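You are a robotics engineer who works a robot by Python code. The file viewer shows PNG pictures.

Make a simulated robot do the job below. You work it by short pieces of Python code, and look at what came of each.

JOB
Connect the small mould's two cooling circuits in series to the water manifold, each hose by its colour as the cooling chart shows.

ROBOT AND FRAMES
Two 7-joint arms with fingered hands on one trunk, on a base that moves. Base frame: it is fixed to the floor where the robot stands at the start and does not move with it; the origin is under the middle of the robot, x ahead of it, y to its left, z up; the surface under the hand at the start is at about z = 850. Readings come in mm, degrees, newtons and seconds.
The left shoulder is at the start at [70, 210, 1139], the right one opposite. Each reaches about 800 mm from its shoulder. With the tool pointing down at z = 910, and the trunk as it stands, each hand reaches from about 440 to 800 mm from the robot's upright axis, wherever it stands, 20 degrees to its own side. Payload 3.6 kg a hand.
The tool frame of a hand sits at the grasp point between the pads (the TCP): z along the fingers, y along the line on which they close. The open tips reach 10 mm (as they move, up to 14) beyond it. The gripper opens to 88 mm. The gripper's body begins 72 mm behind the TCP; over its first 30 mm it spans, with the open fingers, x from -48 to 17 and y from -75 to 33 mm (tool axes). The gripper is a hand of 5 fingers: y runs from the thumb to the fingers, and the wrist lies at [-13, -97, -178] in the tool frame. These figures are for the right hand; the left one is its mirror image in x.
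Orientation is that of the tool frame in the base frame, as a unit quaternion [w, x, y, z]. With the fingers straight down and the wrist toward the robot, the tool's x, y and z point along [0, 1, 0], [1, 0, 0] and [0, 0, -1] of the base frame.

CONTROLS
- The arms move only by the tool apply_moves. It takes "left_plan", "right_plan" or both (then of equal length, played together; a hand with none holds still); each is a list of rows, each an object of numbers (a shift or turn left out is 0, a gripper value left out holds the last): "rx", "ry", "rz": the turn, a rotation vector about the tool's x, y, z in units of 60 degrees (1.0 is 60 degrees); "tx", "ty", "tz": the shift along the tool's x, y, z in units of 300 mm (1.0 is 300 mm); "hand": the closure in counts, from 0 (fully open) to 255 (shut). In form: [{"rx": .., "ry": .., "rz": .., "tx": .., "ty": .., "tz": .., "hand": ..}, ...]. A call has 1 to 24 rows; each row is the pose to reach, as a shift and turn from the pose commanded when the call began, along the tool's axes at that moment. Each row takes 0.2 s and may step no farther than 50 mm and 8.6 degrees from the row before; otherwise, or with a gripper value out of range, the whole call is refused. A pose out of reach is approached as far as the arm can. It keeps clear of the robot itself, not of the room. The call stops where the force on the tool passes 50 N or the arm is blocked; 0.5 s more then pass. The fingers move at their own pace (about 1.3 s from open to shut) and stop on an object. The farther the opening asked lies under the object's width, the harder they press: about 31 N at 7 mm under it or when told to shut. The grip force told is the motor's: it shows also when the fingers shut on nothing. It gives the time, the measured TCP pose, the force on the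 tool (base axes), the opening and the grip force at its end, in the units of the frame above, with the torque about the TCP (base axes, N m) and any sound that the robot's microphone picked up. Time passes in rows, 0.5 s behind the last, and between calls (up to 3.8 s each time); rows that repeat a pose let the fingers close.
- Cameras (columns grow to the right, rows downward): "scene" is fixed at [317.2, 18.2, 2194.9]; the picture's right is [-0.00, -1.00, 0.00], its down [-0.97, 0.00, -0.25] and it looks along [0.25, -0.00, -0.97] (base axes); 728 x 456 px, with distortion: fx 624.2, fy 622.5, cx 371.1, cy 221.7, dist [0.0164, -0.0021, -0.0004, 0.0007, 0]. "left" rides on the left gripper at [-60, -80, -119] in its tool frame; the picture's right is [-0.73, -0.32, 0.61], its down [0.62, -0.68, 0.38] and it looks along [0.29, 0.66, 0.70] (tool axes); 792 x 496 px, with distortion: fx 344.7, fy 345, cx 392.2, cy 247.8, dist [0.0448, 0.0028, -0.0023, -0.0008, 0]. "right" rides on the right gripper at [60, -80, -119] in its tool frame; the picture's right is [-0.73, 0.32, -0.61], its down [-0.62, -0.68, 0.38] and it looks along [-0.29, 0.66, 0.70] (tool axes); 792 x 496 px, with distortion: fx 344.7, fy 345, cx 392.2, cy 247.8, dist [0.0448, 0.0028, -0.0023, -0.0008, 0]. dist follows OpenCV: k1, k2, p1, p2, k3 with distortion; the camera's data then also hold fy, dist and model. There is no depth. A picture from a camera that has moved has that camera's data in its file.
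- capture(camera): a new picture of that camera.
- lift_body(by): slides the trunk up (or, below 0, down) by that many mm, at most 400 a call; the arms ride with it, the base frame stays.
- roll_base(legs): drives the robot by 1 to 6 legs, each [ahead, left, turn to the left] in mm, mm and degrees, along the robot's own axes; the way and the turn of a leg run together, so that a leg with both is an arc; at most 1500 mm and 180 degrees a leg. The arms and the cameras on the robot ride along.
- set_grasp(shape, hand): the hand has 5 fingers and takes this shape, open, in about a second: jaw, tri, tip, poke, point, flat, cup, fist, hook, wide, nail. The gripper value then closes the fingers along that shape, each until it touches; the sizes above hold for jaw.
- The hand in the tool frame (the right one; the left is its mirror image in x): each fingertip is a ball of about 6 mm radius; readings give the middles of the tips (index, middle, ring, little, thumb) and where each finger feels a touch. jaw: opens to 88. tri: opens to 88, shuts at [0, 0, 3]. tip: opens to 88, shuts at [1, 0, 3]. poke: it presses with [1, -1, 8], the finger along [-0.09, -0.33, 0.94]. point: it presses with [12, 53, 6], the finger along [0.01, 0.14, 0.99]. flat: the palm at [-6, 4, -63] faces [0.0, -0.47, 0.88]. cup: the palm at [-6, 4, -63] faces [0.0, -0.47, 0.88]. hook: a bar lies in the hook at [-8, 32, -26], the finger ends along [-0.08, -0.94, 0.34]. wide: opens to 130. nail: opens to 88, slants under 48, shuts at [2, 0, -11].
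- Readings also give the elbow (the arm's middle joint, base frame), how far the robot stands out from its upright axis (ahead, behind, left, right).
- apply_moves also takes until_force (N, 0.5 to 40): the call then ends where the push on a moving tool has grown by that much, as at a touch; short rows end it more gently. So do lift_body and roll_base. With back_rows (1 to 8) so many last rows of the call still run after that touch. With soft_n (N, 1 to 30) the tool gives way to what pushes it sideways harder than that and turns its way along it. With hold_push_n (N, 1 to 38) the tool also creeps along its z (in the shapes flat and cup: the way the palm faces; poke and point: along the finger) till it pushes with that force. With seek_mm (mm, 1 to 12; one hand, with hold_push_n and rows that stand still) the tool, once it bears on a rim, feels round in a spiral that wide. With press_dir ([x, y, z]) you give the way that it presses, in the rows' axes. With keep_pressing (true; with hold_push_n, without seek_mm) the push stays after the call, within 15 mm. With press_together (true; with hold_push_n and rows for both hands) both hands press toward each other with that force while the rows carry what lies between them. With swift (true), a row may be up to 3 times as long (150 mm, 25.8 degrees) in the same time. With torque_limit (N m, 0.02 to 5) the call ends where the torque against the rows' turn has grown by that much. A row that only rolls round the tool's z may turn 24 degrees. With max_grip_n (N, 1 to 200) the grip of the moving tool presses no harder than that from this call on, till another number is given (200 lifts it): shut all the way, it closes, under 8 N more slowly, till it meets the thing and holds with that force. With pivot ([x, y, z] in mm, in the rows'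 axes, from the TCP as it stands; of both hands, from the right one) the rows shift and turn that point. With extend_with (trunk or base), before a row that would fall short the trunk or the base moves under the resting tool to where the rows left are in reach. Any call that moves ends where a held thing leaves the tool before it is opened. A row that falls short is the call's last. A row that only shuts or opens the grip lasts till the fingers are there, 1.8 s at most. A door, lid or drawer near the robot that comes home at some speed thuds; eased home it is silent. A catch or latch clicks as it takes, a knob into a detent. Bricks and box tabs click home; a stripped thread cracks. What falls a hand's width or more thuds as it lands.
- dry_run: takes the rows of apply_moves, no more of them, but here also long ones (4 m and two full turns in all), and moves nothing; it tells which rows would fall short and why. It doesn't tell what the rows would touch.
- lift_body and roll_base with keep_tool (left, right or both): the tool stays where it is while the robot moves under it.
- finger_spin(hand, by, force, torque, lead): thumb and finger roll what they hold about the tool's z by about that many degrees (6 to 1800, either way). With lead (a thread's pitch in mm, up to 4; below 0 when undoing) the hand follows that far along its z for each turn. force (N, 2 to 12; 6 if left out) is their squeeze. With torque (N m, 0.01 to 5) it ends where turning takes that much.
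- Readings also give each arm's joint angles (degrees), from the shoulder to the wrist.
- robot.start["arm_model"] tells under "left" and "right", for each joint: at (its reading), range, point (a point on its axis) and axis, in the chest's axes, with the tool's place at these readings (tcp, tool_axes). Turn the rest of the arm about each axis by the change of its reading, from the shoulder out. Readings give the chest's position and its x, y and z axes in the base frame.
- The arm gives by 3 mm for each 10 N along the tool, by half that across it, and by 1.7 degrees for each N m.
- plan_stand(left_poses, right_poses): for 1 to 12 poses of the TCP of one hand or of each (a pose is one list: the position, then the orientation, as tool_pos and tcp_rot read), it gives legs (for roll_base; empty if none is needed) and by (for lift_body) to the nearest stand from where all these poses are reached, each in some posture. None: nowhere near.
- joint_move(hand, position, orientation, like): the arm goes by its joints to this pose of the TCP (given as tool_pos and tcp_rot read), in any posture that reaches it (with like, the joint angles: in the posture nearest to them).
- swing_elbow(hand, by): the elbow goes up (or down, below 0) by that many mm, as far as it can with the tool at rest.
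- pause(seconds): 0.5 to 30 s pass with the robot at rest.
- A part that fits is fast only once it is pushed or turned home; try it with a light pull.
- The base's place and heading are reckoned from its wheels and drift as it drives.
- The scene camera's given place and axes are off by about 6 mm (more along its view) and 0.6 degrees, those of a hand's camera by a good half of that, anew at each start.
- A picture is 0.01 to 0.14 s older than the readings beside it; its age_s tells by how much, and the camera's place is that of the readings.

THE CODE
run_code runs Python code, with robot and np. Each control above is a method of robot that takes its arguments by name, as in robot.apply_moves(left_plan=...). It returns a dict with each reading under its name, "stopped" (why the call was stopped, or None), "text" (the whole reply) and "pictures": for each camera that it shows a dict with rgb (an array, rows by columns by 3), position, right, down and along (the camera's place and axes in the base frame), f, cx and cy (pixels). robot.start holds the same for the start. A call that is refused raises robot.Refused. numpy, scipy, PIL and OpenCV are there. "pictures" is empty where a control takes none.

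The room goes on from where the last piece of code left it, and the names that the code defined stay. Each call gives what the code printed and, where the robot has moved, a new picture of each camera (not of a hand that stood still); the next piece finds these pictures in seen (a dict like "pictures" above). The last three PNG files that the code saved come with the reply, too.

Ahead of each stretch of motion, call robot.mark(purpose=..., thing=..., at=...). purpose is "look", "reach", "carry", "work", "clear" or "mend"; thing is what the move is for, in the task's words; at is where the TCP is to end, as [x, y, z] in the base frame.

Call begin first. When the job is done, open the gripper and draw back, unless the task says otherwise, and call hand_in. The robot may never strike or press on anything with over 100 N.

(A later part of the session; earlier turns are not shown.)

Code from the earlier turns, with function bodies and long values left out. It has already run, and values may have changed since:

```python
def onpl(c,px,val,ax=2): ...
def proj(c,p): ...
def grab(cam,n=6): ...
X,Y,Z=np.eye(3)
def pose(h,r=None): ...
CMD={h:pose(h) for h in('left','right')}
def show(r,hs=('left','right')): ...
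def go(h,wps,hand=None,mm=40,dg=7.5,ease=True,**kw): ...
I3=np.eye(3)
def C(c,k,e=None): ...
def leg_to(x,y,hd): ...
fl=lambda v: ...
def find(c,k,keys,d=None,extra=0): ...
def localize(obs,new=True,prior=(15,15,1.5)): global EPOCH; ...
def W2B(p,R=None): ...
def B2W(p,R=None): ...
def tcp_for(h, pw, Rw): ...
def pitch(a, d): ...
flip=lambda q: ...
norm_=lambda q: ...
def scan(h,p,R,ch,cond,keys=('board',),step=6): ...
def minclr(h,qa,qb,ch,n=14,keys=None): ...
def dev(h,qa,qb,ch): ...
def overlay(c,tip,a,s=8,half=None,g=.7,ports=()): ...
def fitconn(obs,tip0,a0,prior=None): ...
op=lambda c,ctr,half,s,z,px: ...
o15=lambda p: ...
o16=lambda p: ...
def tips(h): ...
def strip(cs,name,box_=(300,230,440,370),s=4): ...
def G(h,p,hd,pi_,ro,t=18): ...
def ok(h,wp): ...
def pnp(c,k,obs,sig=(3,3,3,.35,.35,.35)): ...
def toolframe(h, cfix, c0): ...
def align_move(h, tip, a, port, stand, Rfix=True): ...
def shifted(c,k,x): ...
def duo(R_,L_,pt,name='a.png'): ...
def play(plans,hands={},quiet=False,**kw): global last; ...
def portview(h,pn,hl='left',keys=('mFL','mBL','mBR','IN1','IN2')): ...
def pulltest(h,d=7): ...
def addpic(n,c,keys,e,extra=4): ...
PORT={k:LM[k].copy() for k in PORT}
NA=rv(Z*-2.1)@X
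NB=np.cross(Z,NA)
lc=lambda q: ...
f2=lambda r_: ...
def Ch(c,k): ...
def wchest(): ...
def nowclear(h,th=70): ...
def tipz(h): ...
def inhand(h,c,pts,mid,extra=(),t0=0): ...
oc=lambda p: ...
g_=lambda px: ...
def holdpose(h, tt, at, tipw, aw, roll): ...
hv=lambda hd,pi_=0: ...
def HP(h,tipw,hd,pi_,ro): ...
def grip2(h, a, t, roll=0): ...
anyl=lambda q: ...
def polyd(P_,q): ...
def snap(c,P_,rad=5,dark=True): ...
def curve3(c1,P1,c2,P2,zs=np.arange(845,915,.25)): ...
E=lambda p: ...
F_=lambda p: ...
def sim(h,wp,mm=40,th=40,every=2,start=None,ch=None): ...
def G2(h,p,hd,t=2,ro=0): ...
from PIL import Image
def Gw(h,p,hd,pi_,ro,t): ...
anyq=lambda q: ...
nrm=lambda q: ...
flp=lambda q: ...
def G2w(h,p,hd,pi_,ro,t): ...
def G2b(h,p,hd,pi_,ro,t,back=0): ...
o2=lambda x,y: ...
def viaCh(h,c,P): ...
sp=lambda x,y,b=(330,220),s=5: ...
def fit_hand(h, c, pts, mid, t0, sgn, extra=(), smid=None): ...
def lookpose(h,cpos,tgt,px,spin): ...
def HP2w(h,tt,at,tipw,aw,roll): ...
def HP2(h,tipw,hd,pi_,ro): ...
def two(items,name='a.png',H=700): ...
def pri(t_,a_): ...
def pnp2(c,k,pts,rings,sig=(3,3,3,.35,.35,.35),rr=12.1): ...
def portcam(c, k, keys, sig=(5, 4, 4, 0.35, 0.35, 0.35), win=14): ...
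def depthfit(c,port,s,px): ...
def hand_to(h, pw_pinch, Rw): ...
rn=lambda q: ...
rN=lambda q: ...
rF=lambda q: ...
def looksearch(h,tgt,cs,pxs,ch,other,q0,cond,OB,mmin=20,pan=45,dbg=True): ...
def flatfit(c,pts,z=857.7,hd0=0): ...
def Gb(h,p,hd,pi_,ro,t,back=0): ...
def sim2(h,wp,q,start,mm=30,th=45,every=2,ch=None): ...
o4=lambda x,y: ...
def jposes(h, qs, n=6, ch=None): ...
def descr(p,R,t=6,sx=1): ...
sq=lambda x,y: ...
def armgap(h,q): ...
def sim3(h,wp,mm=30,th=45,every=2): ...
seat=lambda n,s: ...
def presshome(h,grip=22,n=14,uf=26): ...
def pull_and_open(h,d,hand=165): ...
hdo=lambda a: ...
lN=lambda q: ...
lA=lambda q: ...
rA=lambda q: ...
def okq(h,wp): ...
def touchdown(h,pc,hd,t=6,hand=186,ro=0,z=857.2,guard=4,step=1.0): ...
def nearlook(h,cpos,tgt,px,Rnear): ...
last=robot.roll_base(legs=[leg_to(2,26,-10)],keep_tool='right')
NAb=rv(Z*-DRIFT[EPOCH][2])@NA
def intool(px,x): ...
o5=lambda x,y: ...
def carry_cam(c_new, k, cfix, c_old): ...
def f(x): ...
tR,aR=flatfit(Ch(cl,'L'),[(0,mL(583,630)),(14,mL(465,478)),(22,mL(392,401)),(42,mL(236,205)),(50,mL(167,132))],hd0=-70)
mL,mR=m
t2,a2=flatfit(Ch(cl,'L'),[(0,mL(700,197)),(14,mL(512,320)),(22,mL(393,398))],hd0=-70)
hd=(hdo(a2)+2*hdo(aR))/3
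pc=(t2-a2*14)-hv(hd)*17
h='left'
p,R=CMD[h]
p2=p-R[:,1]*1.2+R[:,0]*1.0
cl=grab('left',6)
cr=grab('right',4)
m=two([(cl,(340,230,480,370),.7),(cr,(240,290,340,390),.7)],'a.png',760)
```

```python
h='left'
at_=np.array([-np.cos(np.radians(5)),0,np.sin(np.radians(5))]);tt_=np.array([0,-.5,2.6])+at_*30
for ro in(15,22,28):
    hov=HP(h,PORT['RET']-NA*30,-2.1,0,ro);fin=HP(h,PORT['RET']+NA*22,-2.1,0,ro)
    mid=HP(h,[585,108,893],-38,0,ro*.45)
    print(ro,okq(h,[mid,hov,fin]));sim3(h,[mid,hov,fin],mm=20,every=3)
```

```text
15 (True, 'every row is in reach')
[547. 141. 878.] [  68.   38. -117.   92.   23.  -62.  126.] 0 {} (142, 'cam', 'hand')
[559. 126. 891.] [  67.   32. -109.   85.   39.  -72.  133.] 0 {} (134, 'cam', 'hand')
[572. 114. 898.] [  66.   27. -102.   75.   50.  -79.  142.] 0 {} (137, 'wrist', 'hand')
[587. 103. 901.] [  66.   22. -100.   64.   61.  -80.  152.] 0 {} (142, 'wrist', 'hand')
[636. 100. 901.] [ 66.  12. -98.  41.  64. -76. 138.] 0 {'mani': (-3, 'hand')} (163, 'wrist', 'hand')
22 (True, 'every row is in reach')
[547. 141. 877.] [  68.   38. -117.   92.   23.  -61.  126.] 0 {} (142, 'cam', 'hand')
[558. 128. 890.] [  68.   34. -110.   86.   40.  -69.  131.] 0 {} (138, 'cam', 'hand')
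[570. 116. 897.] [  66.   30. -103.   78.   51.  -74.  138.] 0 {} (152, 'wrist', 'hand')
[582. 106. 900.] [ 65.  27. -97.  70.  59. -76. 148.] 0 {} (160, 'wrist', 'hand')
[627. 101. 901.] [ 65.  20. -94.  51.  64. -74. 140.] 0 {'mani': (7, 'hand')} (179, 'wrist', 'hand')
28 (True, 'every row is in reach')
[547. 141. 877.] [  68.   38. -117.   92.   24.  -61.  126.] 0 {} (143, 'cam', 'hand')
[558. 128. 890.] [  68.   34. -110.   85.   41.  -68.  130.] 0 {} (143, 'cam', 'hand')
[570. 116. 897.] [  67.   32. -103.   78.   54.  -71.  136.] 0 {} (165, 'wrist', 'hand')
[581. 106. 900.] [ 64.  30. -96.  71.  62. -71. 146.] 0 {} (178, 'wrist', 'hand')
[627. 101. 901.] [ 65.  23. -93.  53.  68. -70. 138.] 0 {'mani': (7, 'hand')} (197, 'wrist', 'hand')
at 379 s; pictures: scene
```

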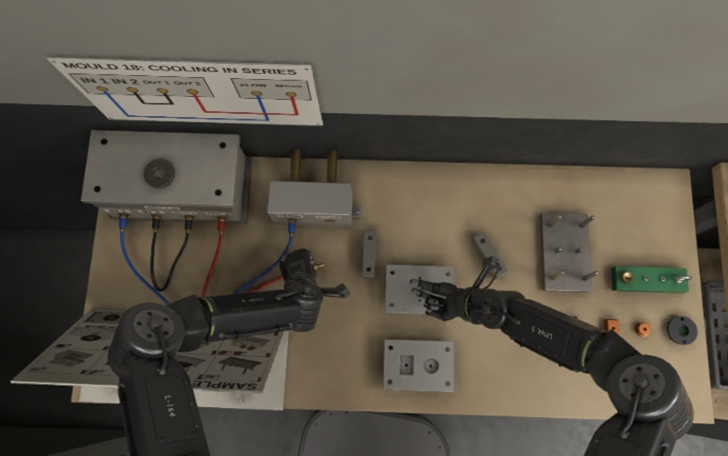

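```python
ro=25
hov=HP(h,PORT['RET']-NA*42,-2.1,0,ro);mid=HP(h,[580,109,893],-38,0,ro*.45)
o=okq(h,[mid,hov]);print(o)
if o[0]:
    go(h,[mid,hov],mm=14,dg=5,quiet=True);show(last,[h]);tips(h)
    cl=grab('left',8);cr=grab('right',8)
    cR=pnp2(cr,'R',[(o[0],o[3]) for o in find(cr,'R',['RET','sp1','sp2'])],[])
    px=proj(C(cl,'L'),PORT['RET']-NA*35);pr=proj(cR,PORT['RET']-NA*42);print(px,pr)
    m=two([(cl,(px[0]-115,px[1]-90,px[0]+105,px[1]+90),.7),(cr,(pr[0]-55,pr[1]-45,pr[0]+65,pr[1]+55),.7)],'a.png',760)
```

```text
(True, 'every row is in reach')
t 383.1 stopped: None base [4.2, 24.6, -10.8] chest [6.9, 25.7, 1352.8]
  left [573.3, 103.9, 902.1] F [0.3, 0.5, -0.2] T [0.01, 0.02, -0.03] w 12.1 g 12.3 q [66.0, 30.3, -98.8, 73.8, 63.9, -73.0, 153.2] el [383.9, 301.5, 1235.3]
  | left_touch: [[-6.5, 6.5, 1.6], [7.3, 7.5, 1.7], -, -, [-0.4, -8.5, 3.1]]
  | left joints allow a turn about the tool's z of: [200.0, -60.0]
  tips [-7.5, 11.7, 3.4] [7.6, 11.5, 3.2] [0.6, -13.4, 1.9] touch [[-6.5, 6.5, 1.6], [7.3, 7.5, 1.7], None, None, [-0.4, -8.5, 3.1]] w 12.1 g 12.3
R shift [-0.16, -0.15, -0.85, 0.13, 0.01, -0.28] res [-0.3  0.   0.5  0.  -0.2 -0.1]
[470.3 253.9] [212.8 335.9]
at 383 s; pictures: scene, left, a.png
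```

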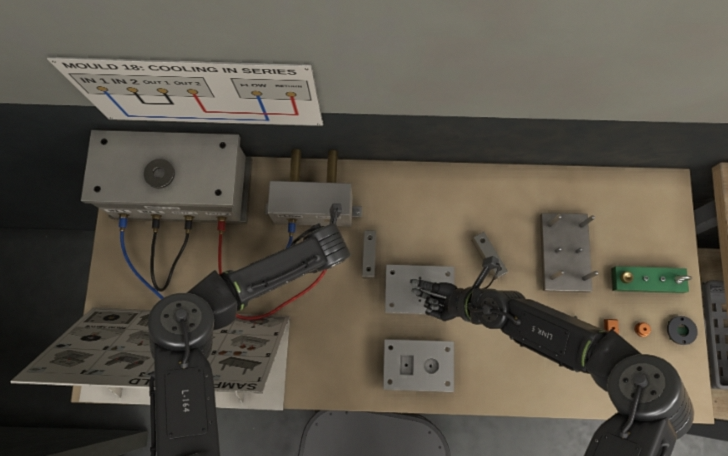

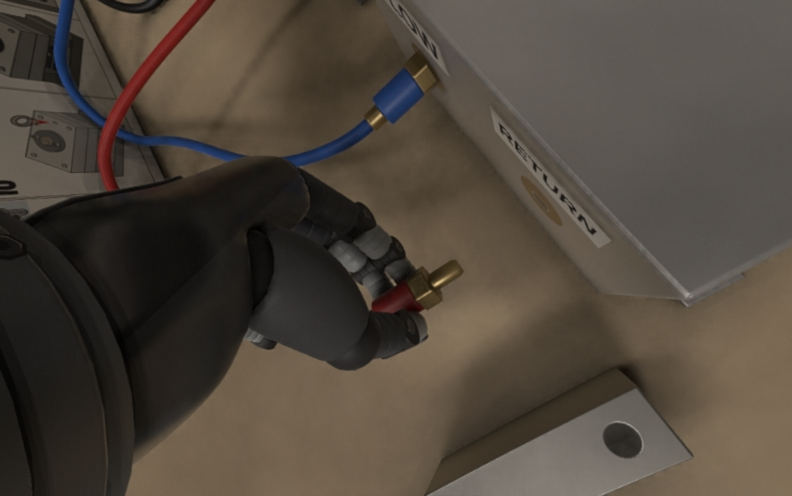

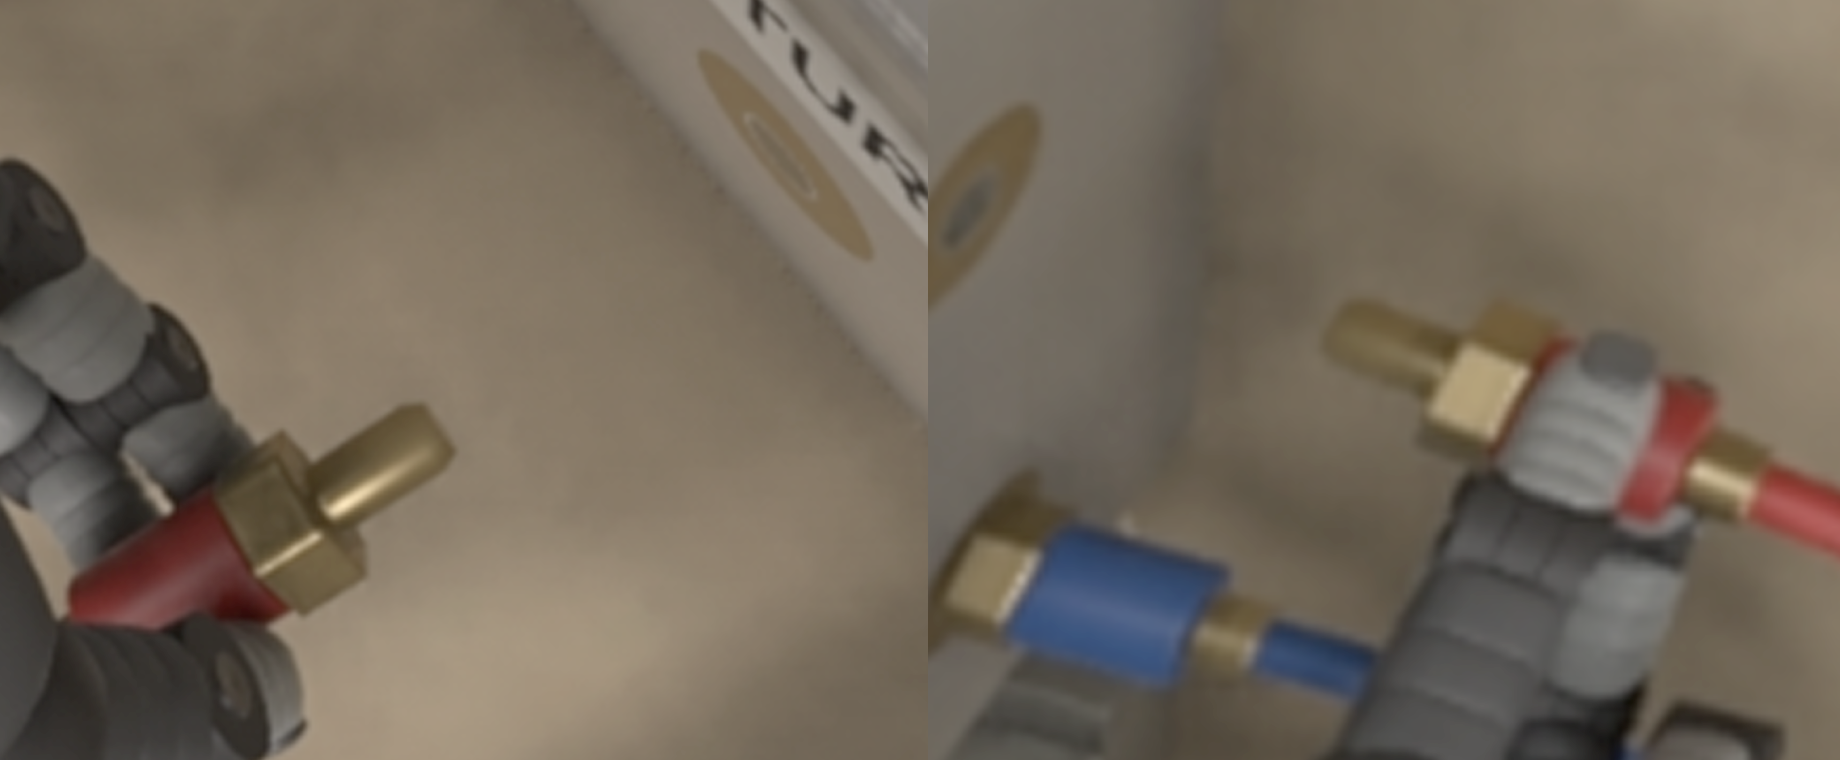

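```python
mL,mR=m
ob=find(cl,'L',['sp1']);print([(o[0],o[3]) for o in ob])
m2=two([(cl,(350,40,450,140),.7)],'b.png',700)
cL=pnp2(cl,'L',[('RET',mL(784,155))]+[(o[0],o[3]) for o in ob],[('RET',[mL(700,50),mL(872,260)])])
print([proj(cL,seat('FLOW',s)) for s in(22,42,50)])
HT={h:toolframe(h,cL,C(cl,'L'))}
tip,a=fitconn([(cL,0,mL(437,424),.4),(cL,14,mL(325,500),.4),(cL,22,mL(254,549),.4),(cR,0,mR(1335,328),.4),(cR,14,mR(1452,372),.5),(cR,42,mR(1683,457),.4),(cR,50,mR(1757,488),.4)],PORT['RET']-NA*42,NA)
e=tip-PORT['RET'];print(e@NA,e@NB,e[2])
Image.fromarray(np.hstack([overlay(cL,tip,a),overlay(cR,tip,a),overlay(cL,seat('FLOW',0),NA)])).save('a.png')
```

```text
[('sp1', array([621.9, 440.1]))]
L shift [0.73, -0.47, -1.44, -0.12, 0.07, -0.5] res [-0.  -0.1 -0.1  0.2  2.3  1.6]
[array([413.1,  81.1]), array([380.4, 111.3]), array([367.9, 122.8])]
tip [603.  104.6 898.9] heading -2.5 pitch -1.2 res [-0.2 -0.5 -0.8  1.3  4.3 -1.8 -0.4  0.6  0.9  0.9  3.3  2.7  0.9  0.9]
-40.507987346846065 -1.5605918761098787 -0.022558474136189943
at 383 s; pictures: b.png
```

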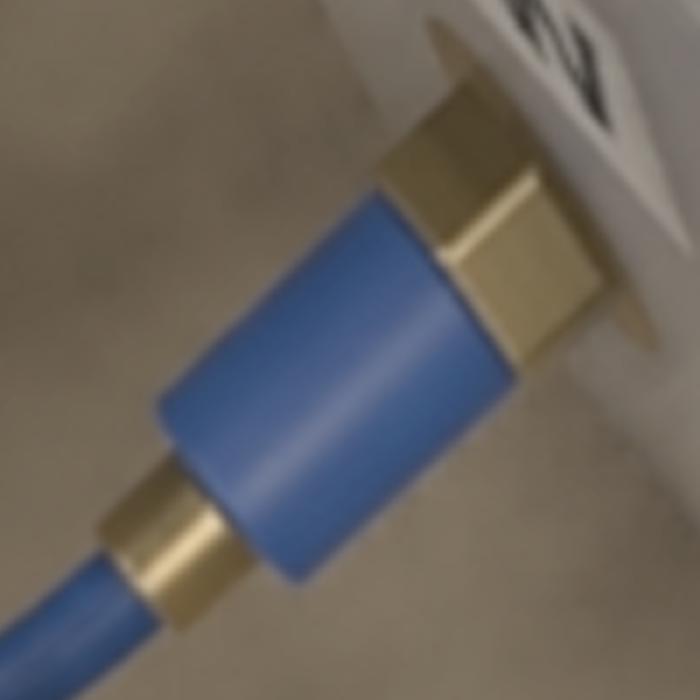

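```python
mB=m2[0];print(mB(446,283),mB(228,497),mB(138,578))
Image.fromarray(np.hstack([overlay(cL,tip,a),overlay(cR,tip,a)])).save('c.png')
```

```text
[413.7  80.4] [382.6 111. ] [369.7 122.6]
at 383 s; pictures: c.png
```

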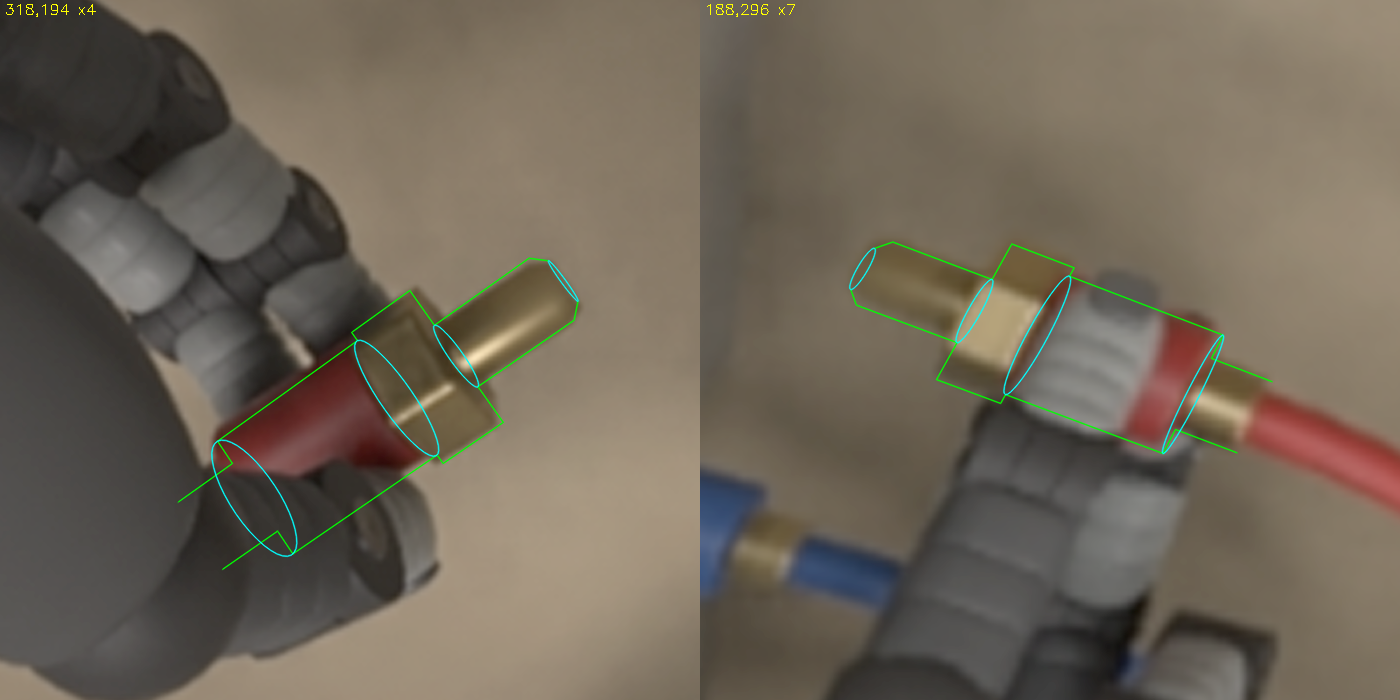

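```python
a=hv(-3.5,-.3)
tgt=align_move(h,tip,a,PORT['RET'],3.5);o=okq(h,[tgt]);print(o,tgt[0])
if o[0]:
    robot.mark(purpose='work',thing='plug the red hose into RETURN',at=fl(tgt[0]+NAb*17))
    go(h,[tgt],mm=10,quiet=True);show(last,[h]);tips(h)
    cl=grab('left',8);cr=grab('right',8)
    cR=pnp2(cr,'R',[(o[0],o[3]) for o in find(cr,'R',['sp1','sp2'])]+[('RET',np.array([162.8,318.1]))],[])
    cL=pnp2(cl,'L',[(o[0],o[3]) for o in find(cl,'L',['sp1'])],[])
    t0=PORT['RET']-NA*3.5
    Image.fromarray(np.hstack([overlay(cL,t0,NA,ports=[PORT['RET']]),overlay(cR,t0,NA,ports=[PORT['RET']])])).save('c.png')
    m=two([(cr,(145,295,215,350),.7)],'a.png',770)
```

```text
(True, 'every row is in reach') [609.4 102.8 901. ]
t 384.4 stopped: None base [4.2, 24.6, -10.8] chest [7.3, 25.0, 1352.7]
  left [608.6, 101.8, 901.2] F [-0.1, 0.6, -1.1] T [-0.03, 0.01, 0.01] w 11.9 g 12.2 q [65.9, 25.3, -96.6, 61.2, 66.2, -72.0, 146.1] el [389.1, 275.9, 1230.3]
  | left_touch: [[-7.2, 7.4, 3.4], [7.0, 8.1, 2.7], -, -, [1.1, -9.5, 3.3]]
  | left joints allow a turn about the tool's z of: [180.0, -30.0]
  tips [-7.5, 11.7, 3.4] [7.6, 11.5, 3.2] [0.6, -12.0, 2.1] touch [[-7.2, 7.4, 3.4], [7.0, 8.1, 2.7], None, None, [1.1, -9.5, 3.3]] w 11.9 g 12.2
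R shift [0.13, -0.9, -1.1, 0.27, -0.01, -0.16] res [ 0.8 -0.3 -0.4 -0.  -0.3  0.3]
Traceback (most recent call last):
  File "code237", line 8, in <module>
    cL=pnp2(cl,'L',[(o[0],o[3]) for o in find(cl,'L',['sp1'])],[])
  File "code124", line 11, in pnp2
    s=least_squares(f,np.zeros(6),loss='soft_l1');print(k,'shift',s.x.round(2).tolist(),'res',s.fun[:-6].round(1));return shifted(c,k,s.x)
  File "code124", line 10, in f
    return np.r_[np.concatenate(r),x/np.array(sig)]
                 ~~~~~~~~~~~~~~^^^
ValueError: need at least one array to concatenate
at 384 s; pictures: scene, left
```

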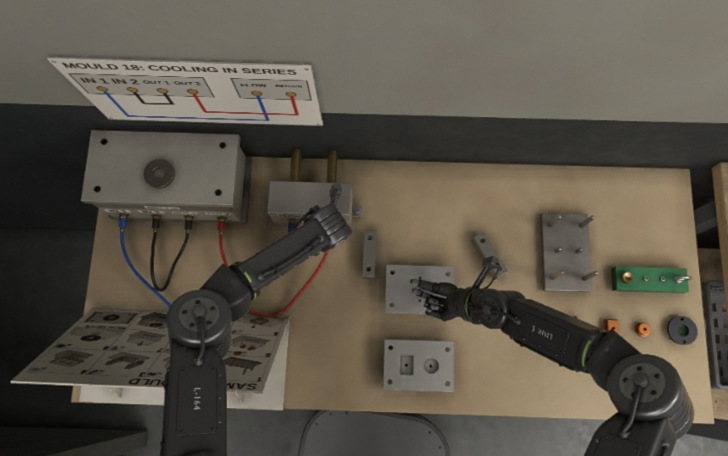

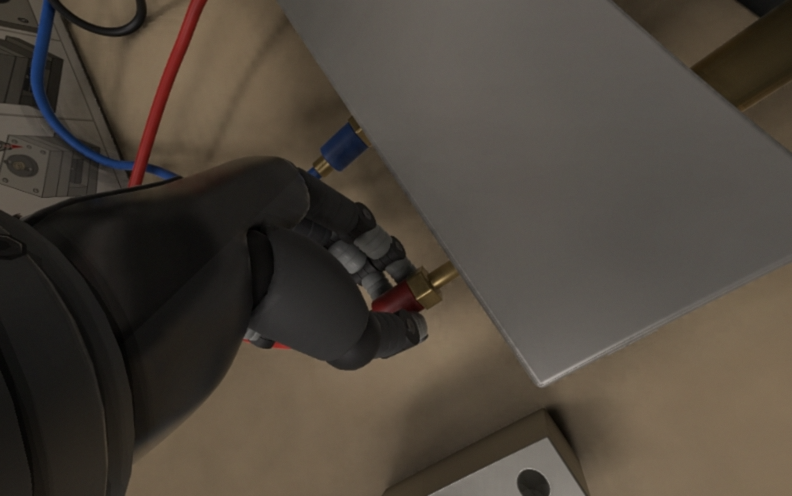

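```python
cLold=cL
m=two([(cLold,(668,283,708,323),.7),(cl,(510,365,570,496),.7),(cl,(295,110,375,190),.7),(cr,(145,295,215,350),.7)],'a.png',520)
```

```text
at 384 s; pictures: a.png
```

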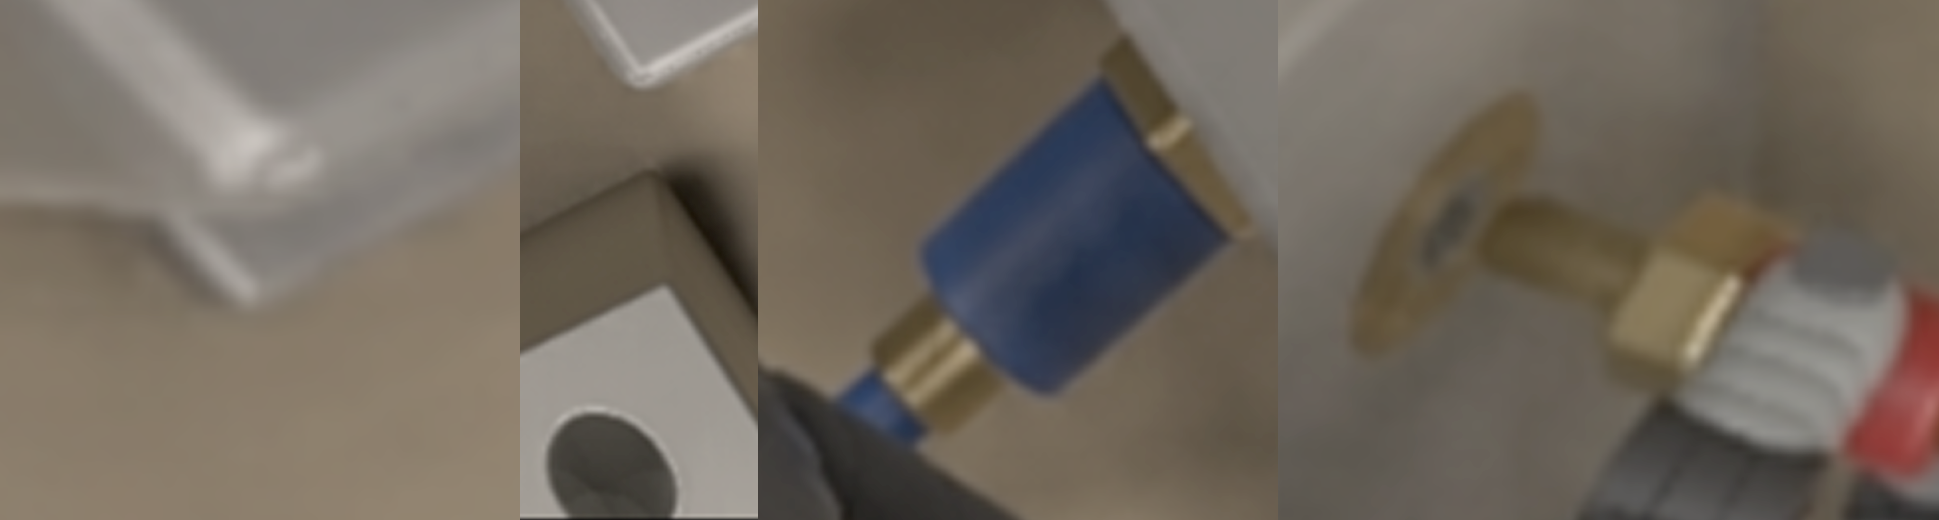

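```python
Pc=onpl(cLold,m[0](255,160),949.5);print(Pc)
Pb=[onpl(cLold,mB(446,283),898.9),onpl(cLold,mB(228,497),898.9)]
cL=pnp2(cl,'L',[(Pc,m[1](641,76)),('sp1',m[1](612,474)),(Pb[0],m[2](1165,158)),(Pb[1],m[2](984,322))],[])
cR=pnp2(cr,'R',[(o[0],o[3]) for o in find(cr,'R',['sp1','sp2'])]+[('RET',m[3](1447,223))],[])
t0=PORT['RET']-NA*3.5
Image.fromarray(np.hstack([overlay(cL,t0,NA,ports=[PORT['RET']]),overlay(cR,t0,NA,ports=[PORT['RET']])])).save('c.png')
```

```text
[643.   61.3 949.5]
L shift [1.7, 0.71, 0.43, -0.43, -0.28, -0.63] res [-0.2 -0.   0.   0.1  1.9 -2.6 -0.7  2.4]
R shift [-0.28, -0.3, -0.85, 0.16, 0.0, -0.3] res [ 0.6  0.  -0.2 -0.1 -0.4  0.1]
at 384 s; pictures: c.png
```

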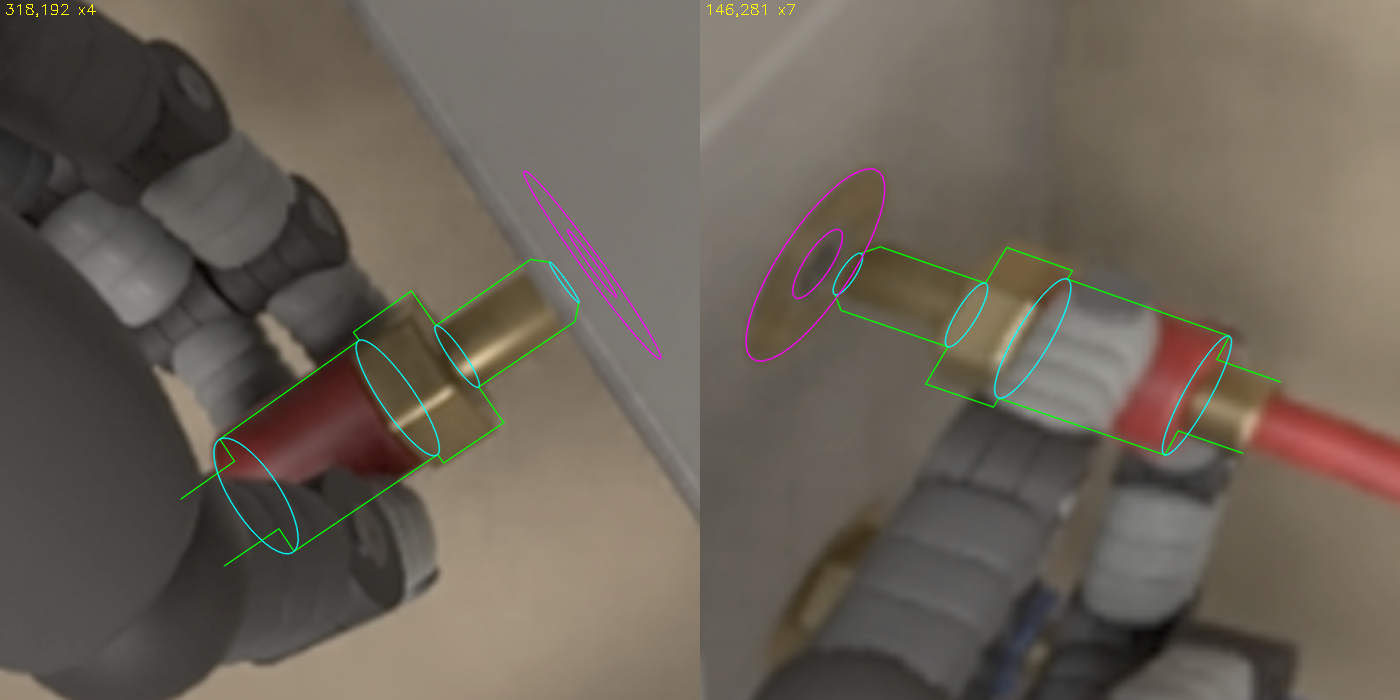

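```python
p,R=CMD[h];pB=pose(h)[0]
play({h:[(p+NAb*1.5*k+Z*.3,R) for k in range(1,15)]},quiet=True,until_force=6);show(last,[h]);tips(h);print('advanced',(pose(h)[0]-pB)@NAb)
cl=grab('left',6);cr=grab('right',6)
cR=pnp2(cr,'R',[(o[0],o[3]) for o in find(cr,'R',['sp1','sp2'])]+[('RET',m[3](1447,223))],[])
t0=PORT['RET']+NA*9
Image.fromarray(np.hstack([overlay(C(cl,'L'),t0,NA,ports=[PORT['RET']]),overlay(cR,t0,NA,ports=[PORT['RET']])])).save('c.png')
```

```text
t 387.1 stopped: stopped in row 11 (left hand): the force on the tool changed by as much as was asked; the commanded pose now lies on the row's line, as far along as the tool got base [4.3, 24.6, -10.8] chest [7.4, 25.1, 1352.7]
  left [621.0, 102.1, 900.3] F [1.1, 0.7, 0.8] T [0.01, -0.01, -0.02] w 11.9 g 12.0 q [65.8, 23.3, -95.7, 56.4, 66.8, -71.7, 143.4] el [390.1, 262.8, 1230.2]
  | left_touch: [[-6.9, 7.8, 3.3], [6.5, 7.8, 3.0], -, -, [0.3, -8.6, 3.5]]
  | left joints allow a turn about the tool's z of: [170.0, -30.0]
  | stopped in row 11 (left hand): the force on the tool changed by as much as was asked; the commanded pose now lies on the row's line, as far along as the tool got
  tips [-7.5, 11.7, 3.4] [6.5, 12.2, 2.3] [0.4, -11.7, 2.5] touch [[-6.9, 7.8, 3.3], [6.5, 7.8, 3.0], None, None, [0.3, -8.6, 3.5]] w 11.9 g 12.0
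advanced 12.37319353333105
R shift [-0.93, -1.16, -0.38, 0.16, 0.07, -0.18] res [ 0.5 -0.3 -0.2  0.1 -0.2  0.2]
at 387 s; pictures: scene, left, c.png
```

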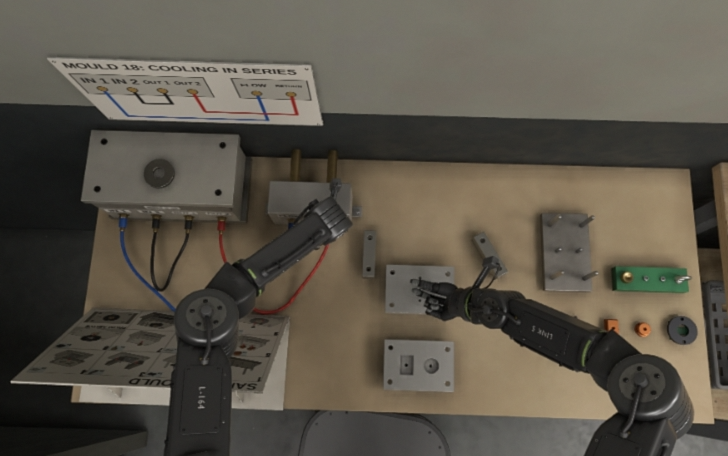

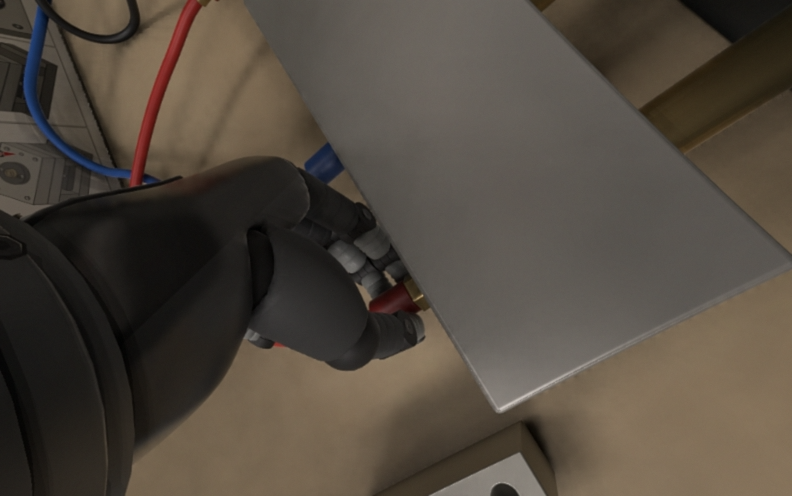

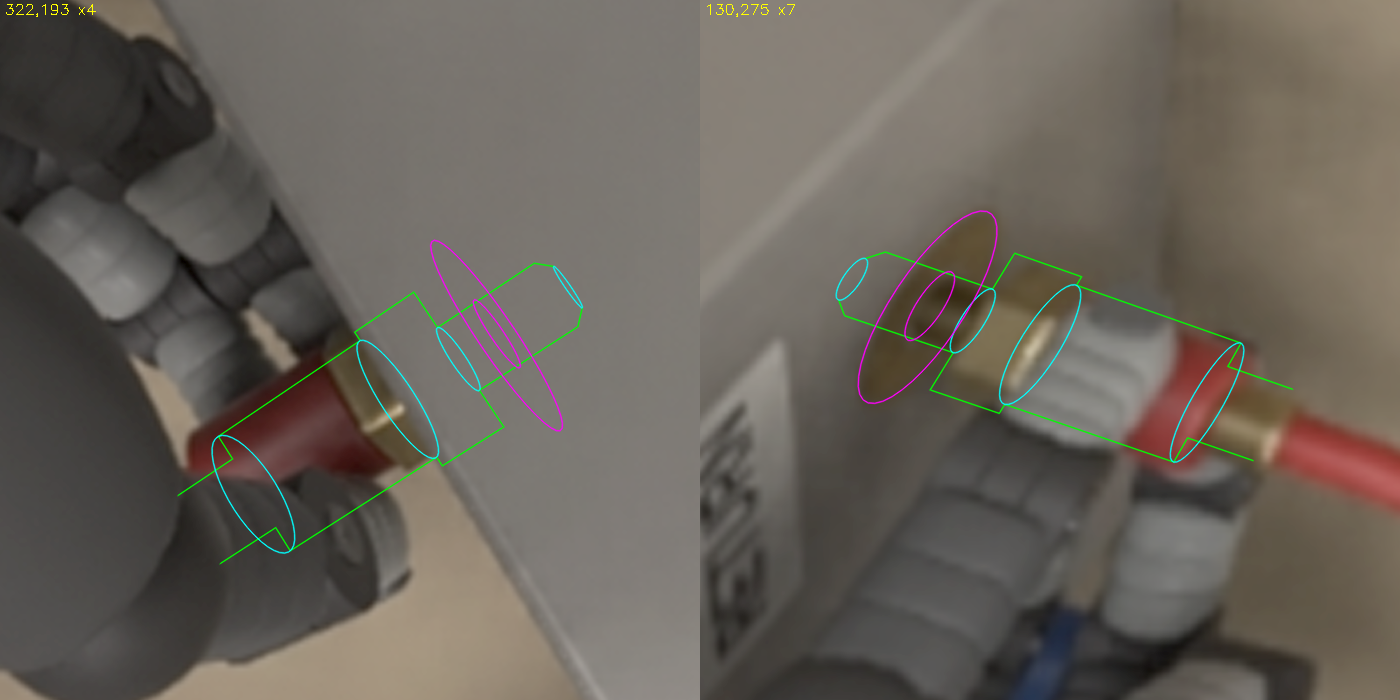

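```python
p,R=CMD[h];pB=pose(h)[0]
play({h:[(p+NAb*d,R) for d in(1.2,2.4,3.6,4.6,4.6)]},quiet=True);show(last,[h]);tips(h);print('advanced',(pose(h)[0]-pB)@NAb)
cl=grab('left',4);cr=grab('right',6)
cR=pnp2(cr,'R',[(o[0],o[3]) for o in find(cr,'R',['sp1','sp2'])]+[('RET',m[3](1447,223))],[])
Image.fromarray(np.hstack([overlay(C(cl,'L'),t0,NA,ports=[PORT['RET']]),overlay(cR,t0,NA,ports=[PORT['RET']])])).save('c.png')
```

```text
t 388.2 stopped: None base [4.1, 24.7, -10.8] chest [5.8, 26.9, 1352.8]
  left [622.3, 102.5, 900.9] F [-5.7, 1.0, -1.2] T [-0.01, 0.03, 0.02] w 12.0 g 11.7 q [65.7, 22.4, -95.4, 54.6, 67.2, -71.6, 142.4] el [387.1, 257.7, 1230.7]
  | left_touch: [[-6.8, 7.6, 2.9], [6.7, 7.6, 2.1], -, -, [0.7, -7.4, 3.3]]
  | left joints allow a turn about the tool's z of: [170.0, -20.0]
  tips [-7.5, 11.7, 3.4] [6.5, 12.2, 2.3] [0.4, -11.7, 2.5] touch [[-6.8, 7.6, 2.9], [6.7, 7.6, 2.1], None, None, [0.7, -7.4, 3.3]] w 12.0 g 11.7
advanced 1.280287109152276
R shift [-1.24, 0.14, -0.54, -0.03, -0.01, -0.75] res [ 0.2  0.8  0.2 -0.3 -0.5 -0.5]
at 388 s; pictures: scene, c.png
```

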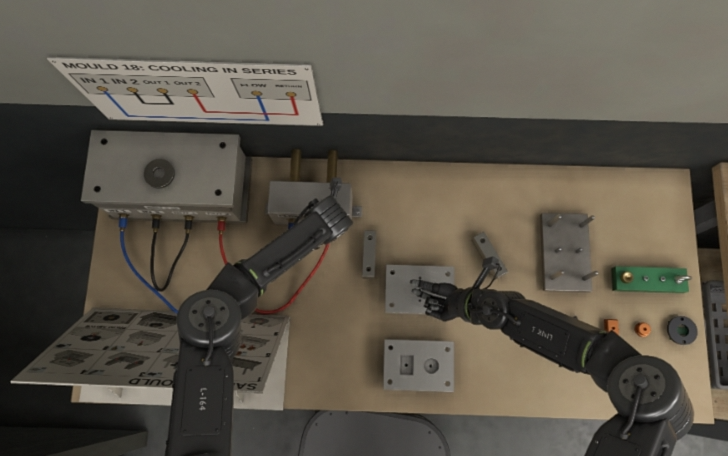

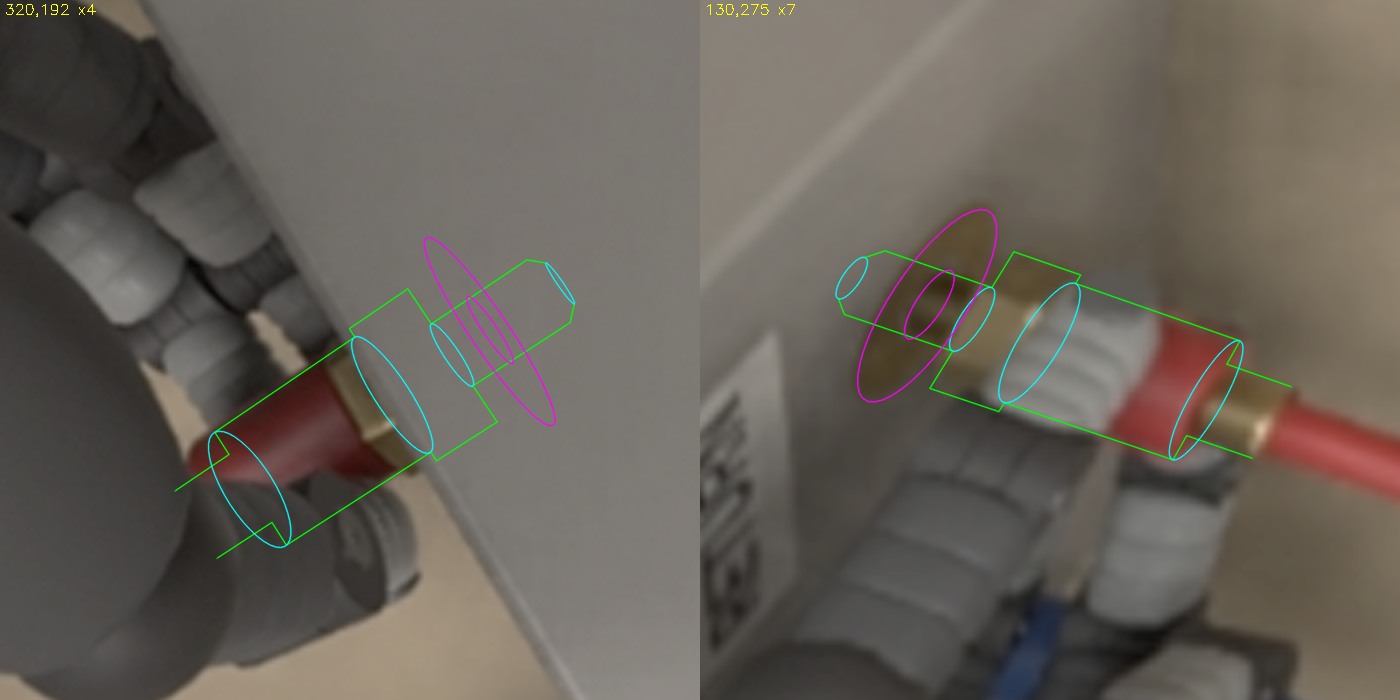

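```python
p,R=CMD[h];pm=pose(h)[0];print(p,pm)
p0=p-NAb*((p-pm)@NAb)+Z*.6
play({h:[(p0,R)]*2},{h:187},quiet=True,max_grip_n=12);tips(h)
p1=p0-NAb*11.3
play({h:[(p0-NAb*d,R) for d in(4,8,11.3,11.3)]},quiet=True);tips(h);print(pose(h)[0])
cl=grab('left',4);cr=grab('right',6)
cR=pnp2(cr,'R',[(o[0],o[3]) for o in find(cr,'R',['sp1','sp2'])]+[('RET',m[3](1447,223))],[])
Image.fromarray(np.hstack([overlay(C(cl,'L'),t0,NA,ports=[PORT['RET']]),overlay(cR,t0,NA,ports=[PORT['RET']])])).save('c.png')
```

```text
[625.6 101.9 900.3] [622.3 102.5 900.9]
  tips [-6.9, 16.3, 3.2] [6.5, 17.1, 3.0] [-0.1, -16.8, 2.5] touch None w 23.9 g 0.0
  tips [-6.9, 16.3, 3.2] [6.5, 17.1, 3.0] [-0.1, -16.8, 2.5] touch None w 23.9 g 0.0
[610.2 103.7 902.6]
R shift [-0.21, -0.25, -1.12, 0.1, -0.01, -0.34] res [ 0.5  0.1 -0.2 -0.1 -0.4 -0. ]
at 391 s; pictures: scene, left, c.png
```

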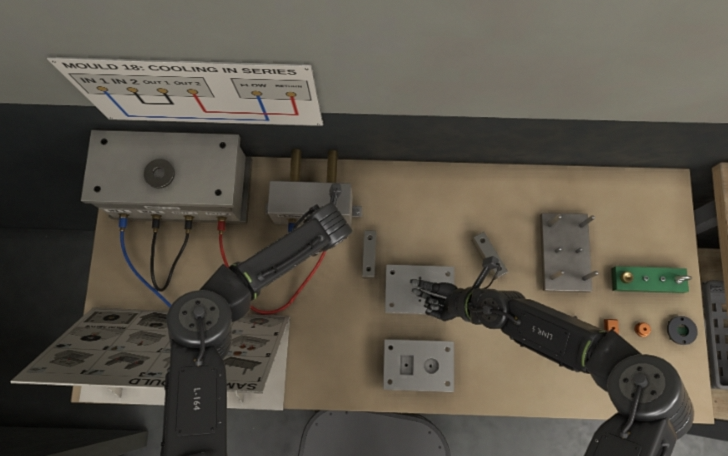

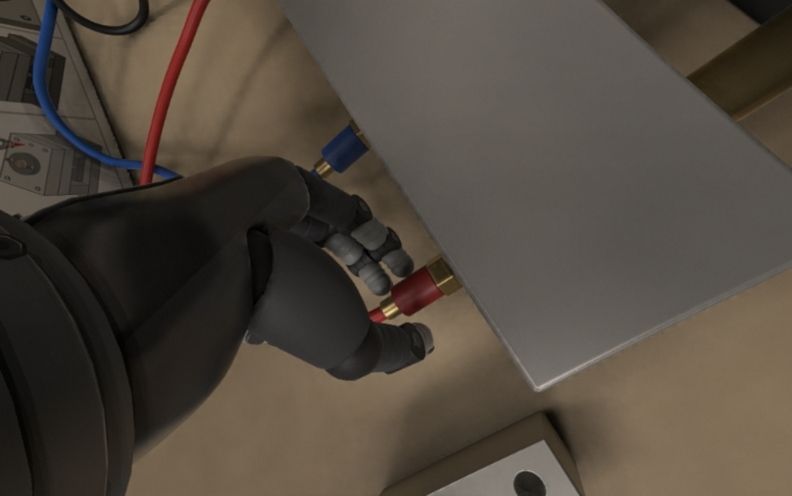

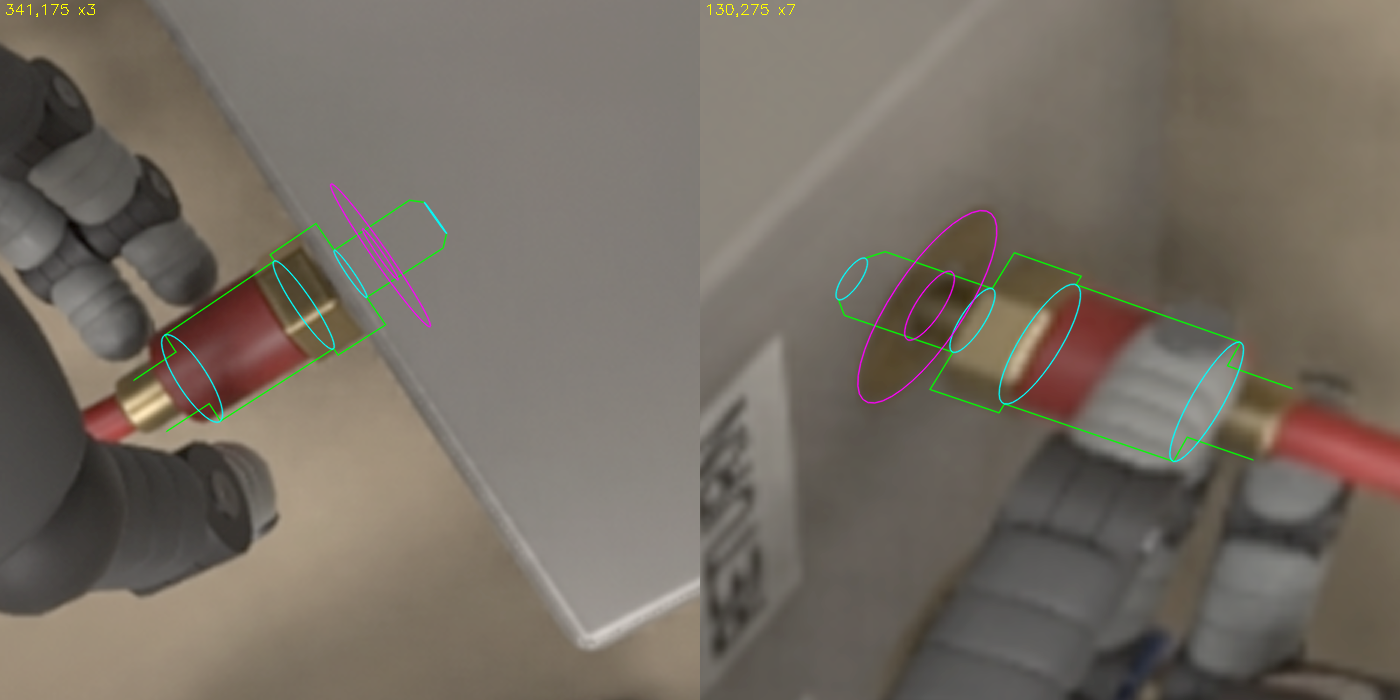

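```python
p,R=CMD[h];NBb=np.cross(Z,NAb);p2=p-NBb*1.0+NAb*.5
play({h:[(p2,R)]*3},{h:255},quiet=True,max_grip_n=22);tips(h);show(last,[h])
cl=grab('left',6);cr=grab('right',6)
cR=pnp2(cr,'R',[(o[0],o[3]) for o in find(cr,'R',['sp1','sp2'])]+[('RET',m[3](1447,223))],[])
t0=PORT['RET']+NA*8
Image.fromarray(np.hstack([overlay(C(cl,'L'),t0-NA*2.5,NA,ports=[PORT['RET']]),overlay(cR,t0,NA,ports=[PORT['RET']])])).save('c.png')
```

```text
tips [-8.6, 10.7, 4.2] [8.1, 8.6, 2.9] [-1.0, -11.3, 2.4] touch [[-9.2, 7.8, 2.8], [8.3, 5.4, 1.9], None, None, [0.2, -8.0, 2.4]] w 9.1 g 22.0
t 392.4 stopped: None base [4.2, 24.7, -10.8] chest [6.7, 26.2, 1353.4]
  left [610.2, 102.0, 901.4] F [0.4, 1.1, 0.2] T [0.04, 0.02, 0.08] w 9.1 g 22.0 q [65.6, 25.0, -95.6, 60.7, 65.7, -72.5, 146.1] el [388.7, 275.2, 1230.6]
  | left_mean force: [-0.19, 1.14, -0.14]
  | left_touch: [[-9.2, 7.8, 2.8], [8.3, 5.4, 1.9], -, -, [0.2, -8.0, 2.4]]
  | right_mean force: [0.06, 0.01, 0.14]
  | left joints allow a turn about the tool's z of: [180.0, -30.0]
R shift [-0.23, -0.17, -1.08, 0.08, -0.01, -0.36] res [ 0.5  0.2 -0.1 -0.2 -0.4 -0.1]
at 392 s; pictures: scene, left, c.png
```

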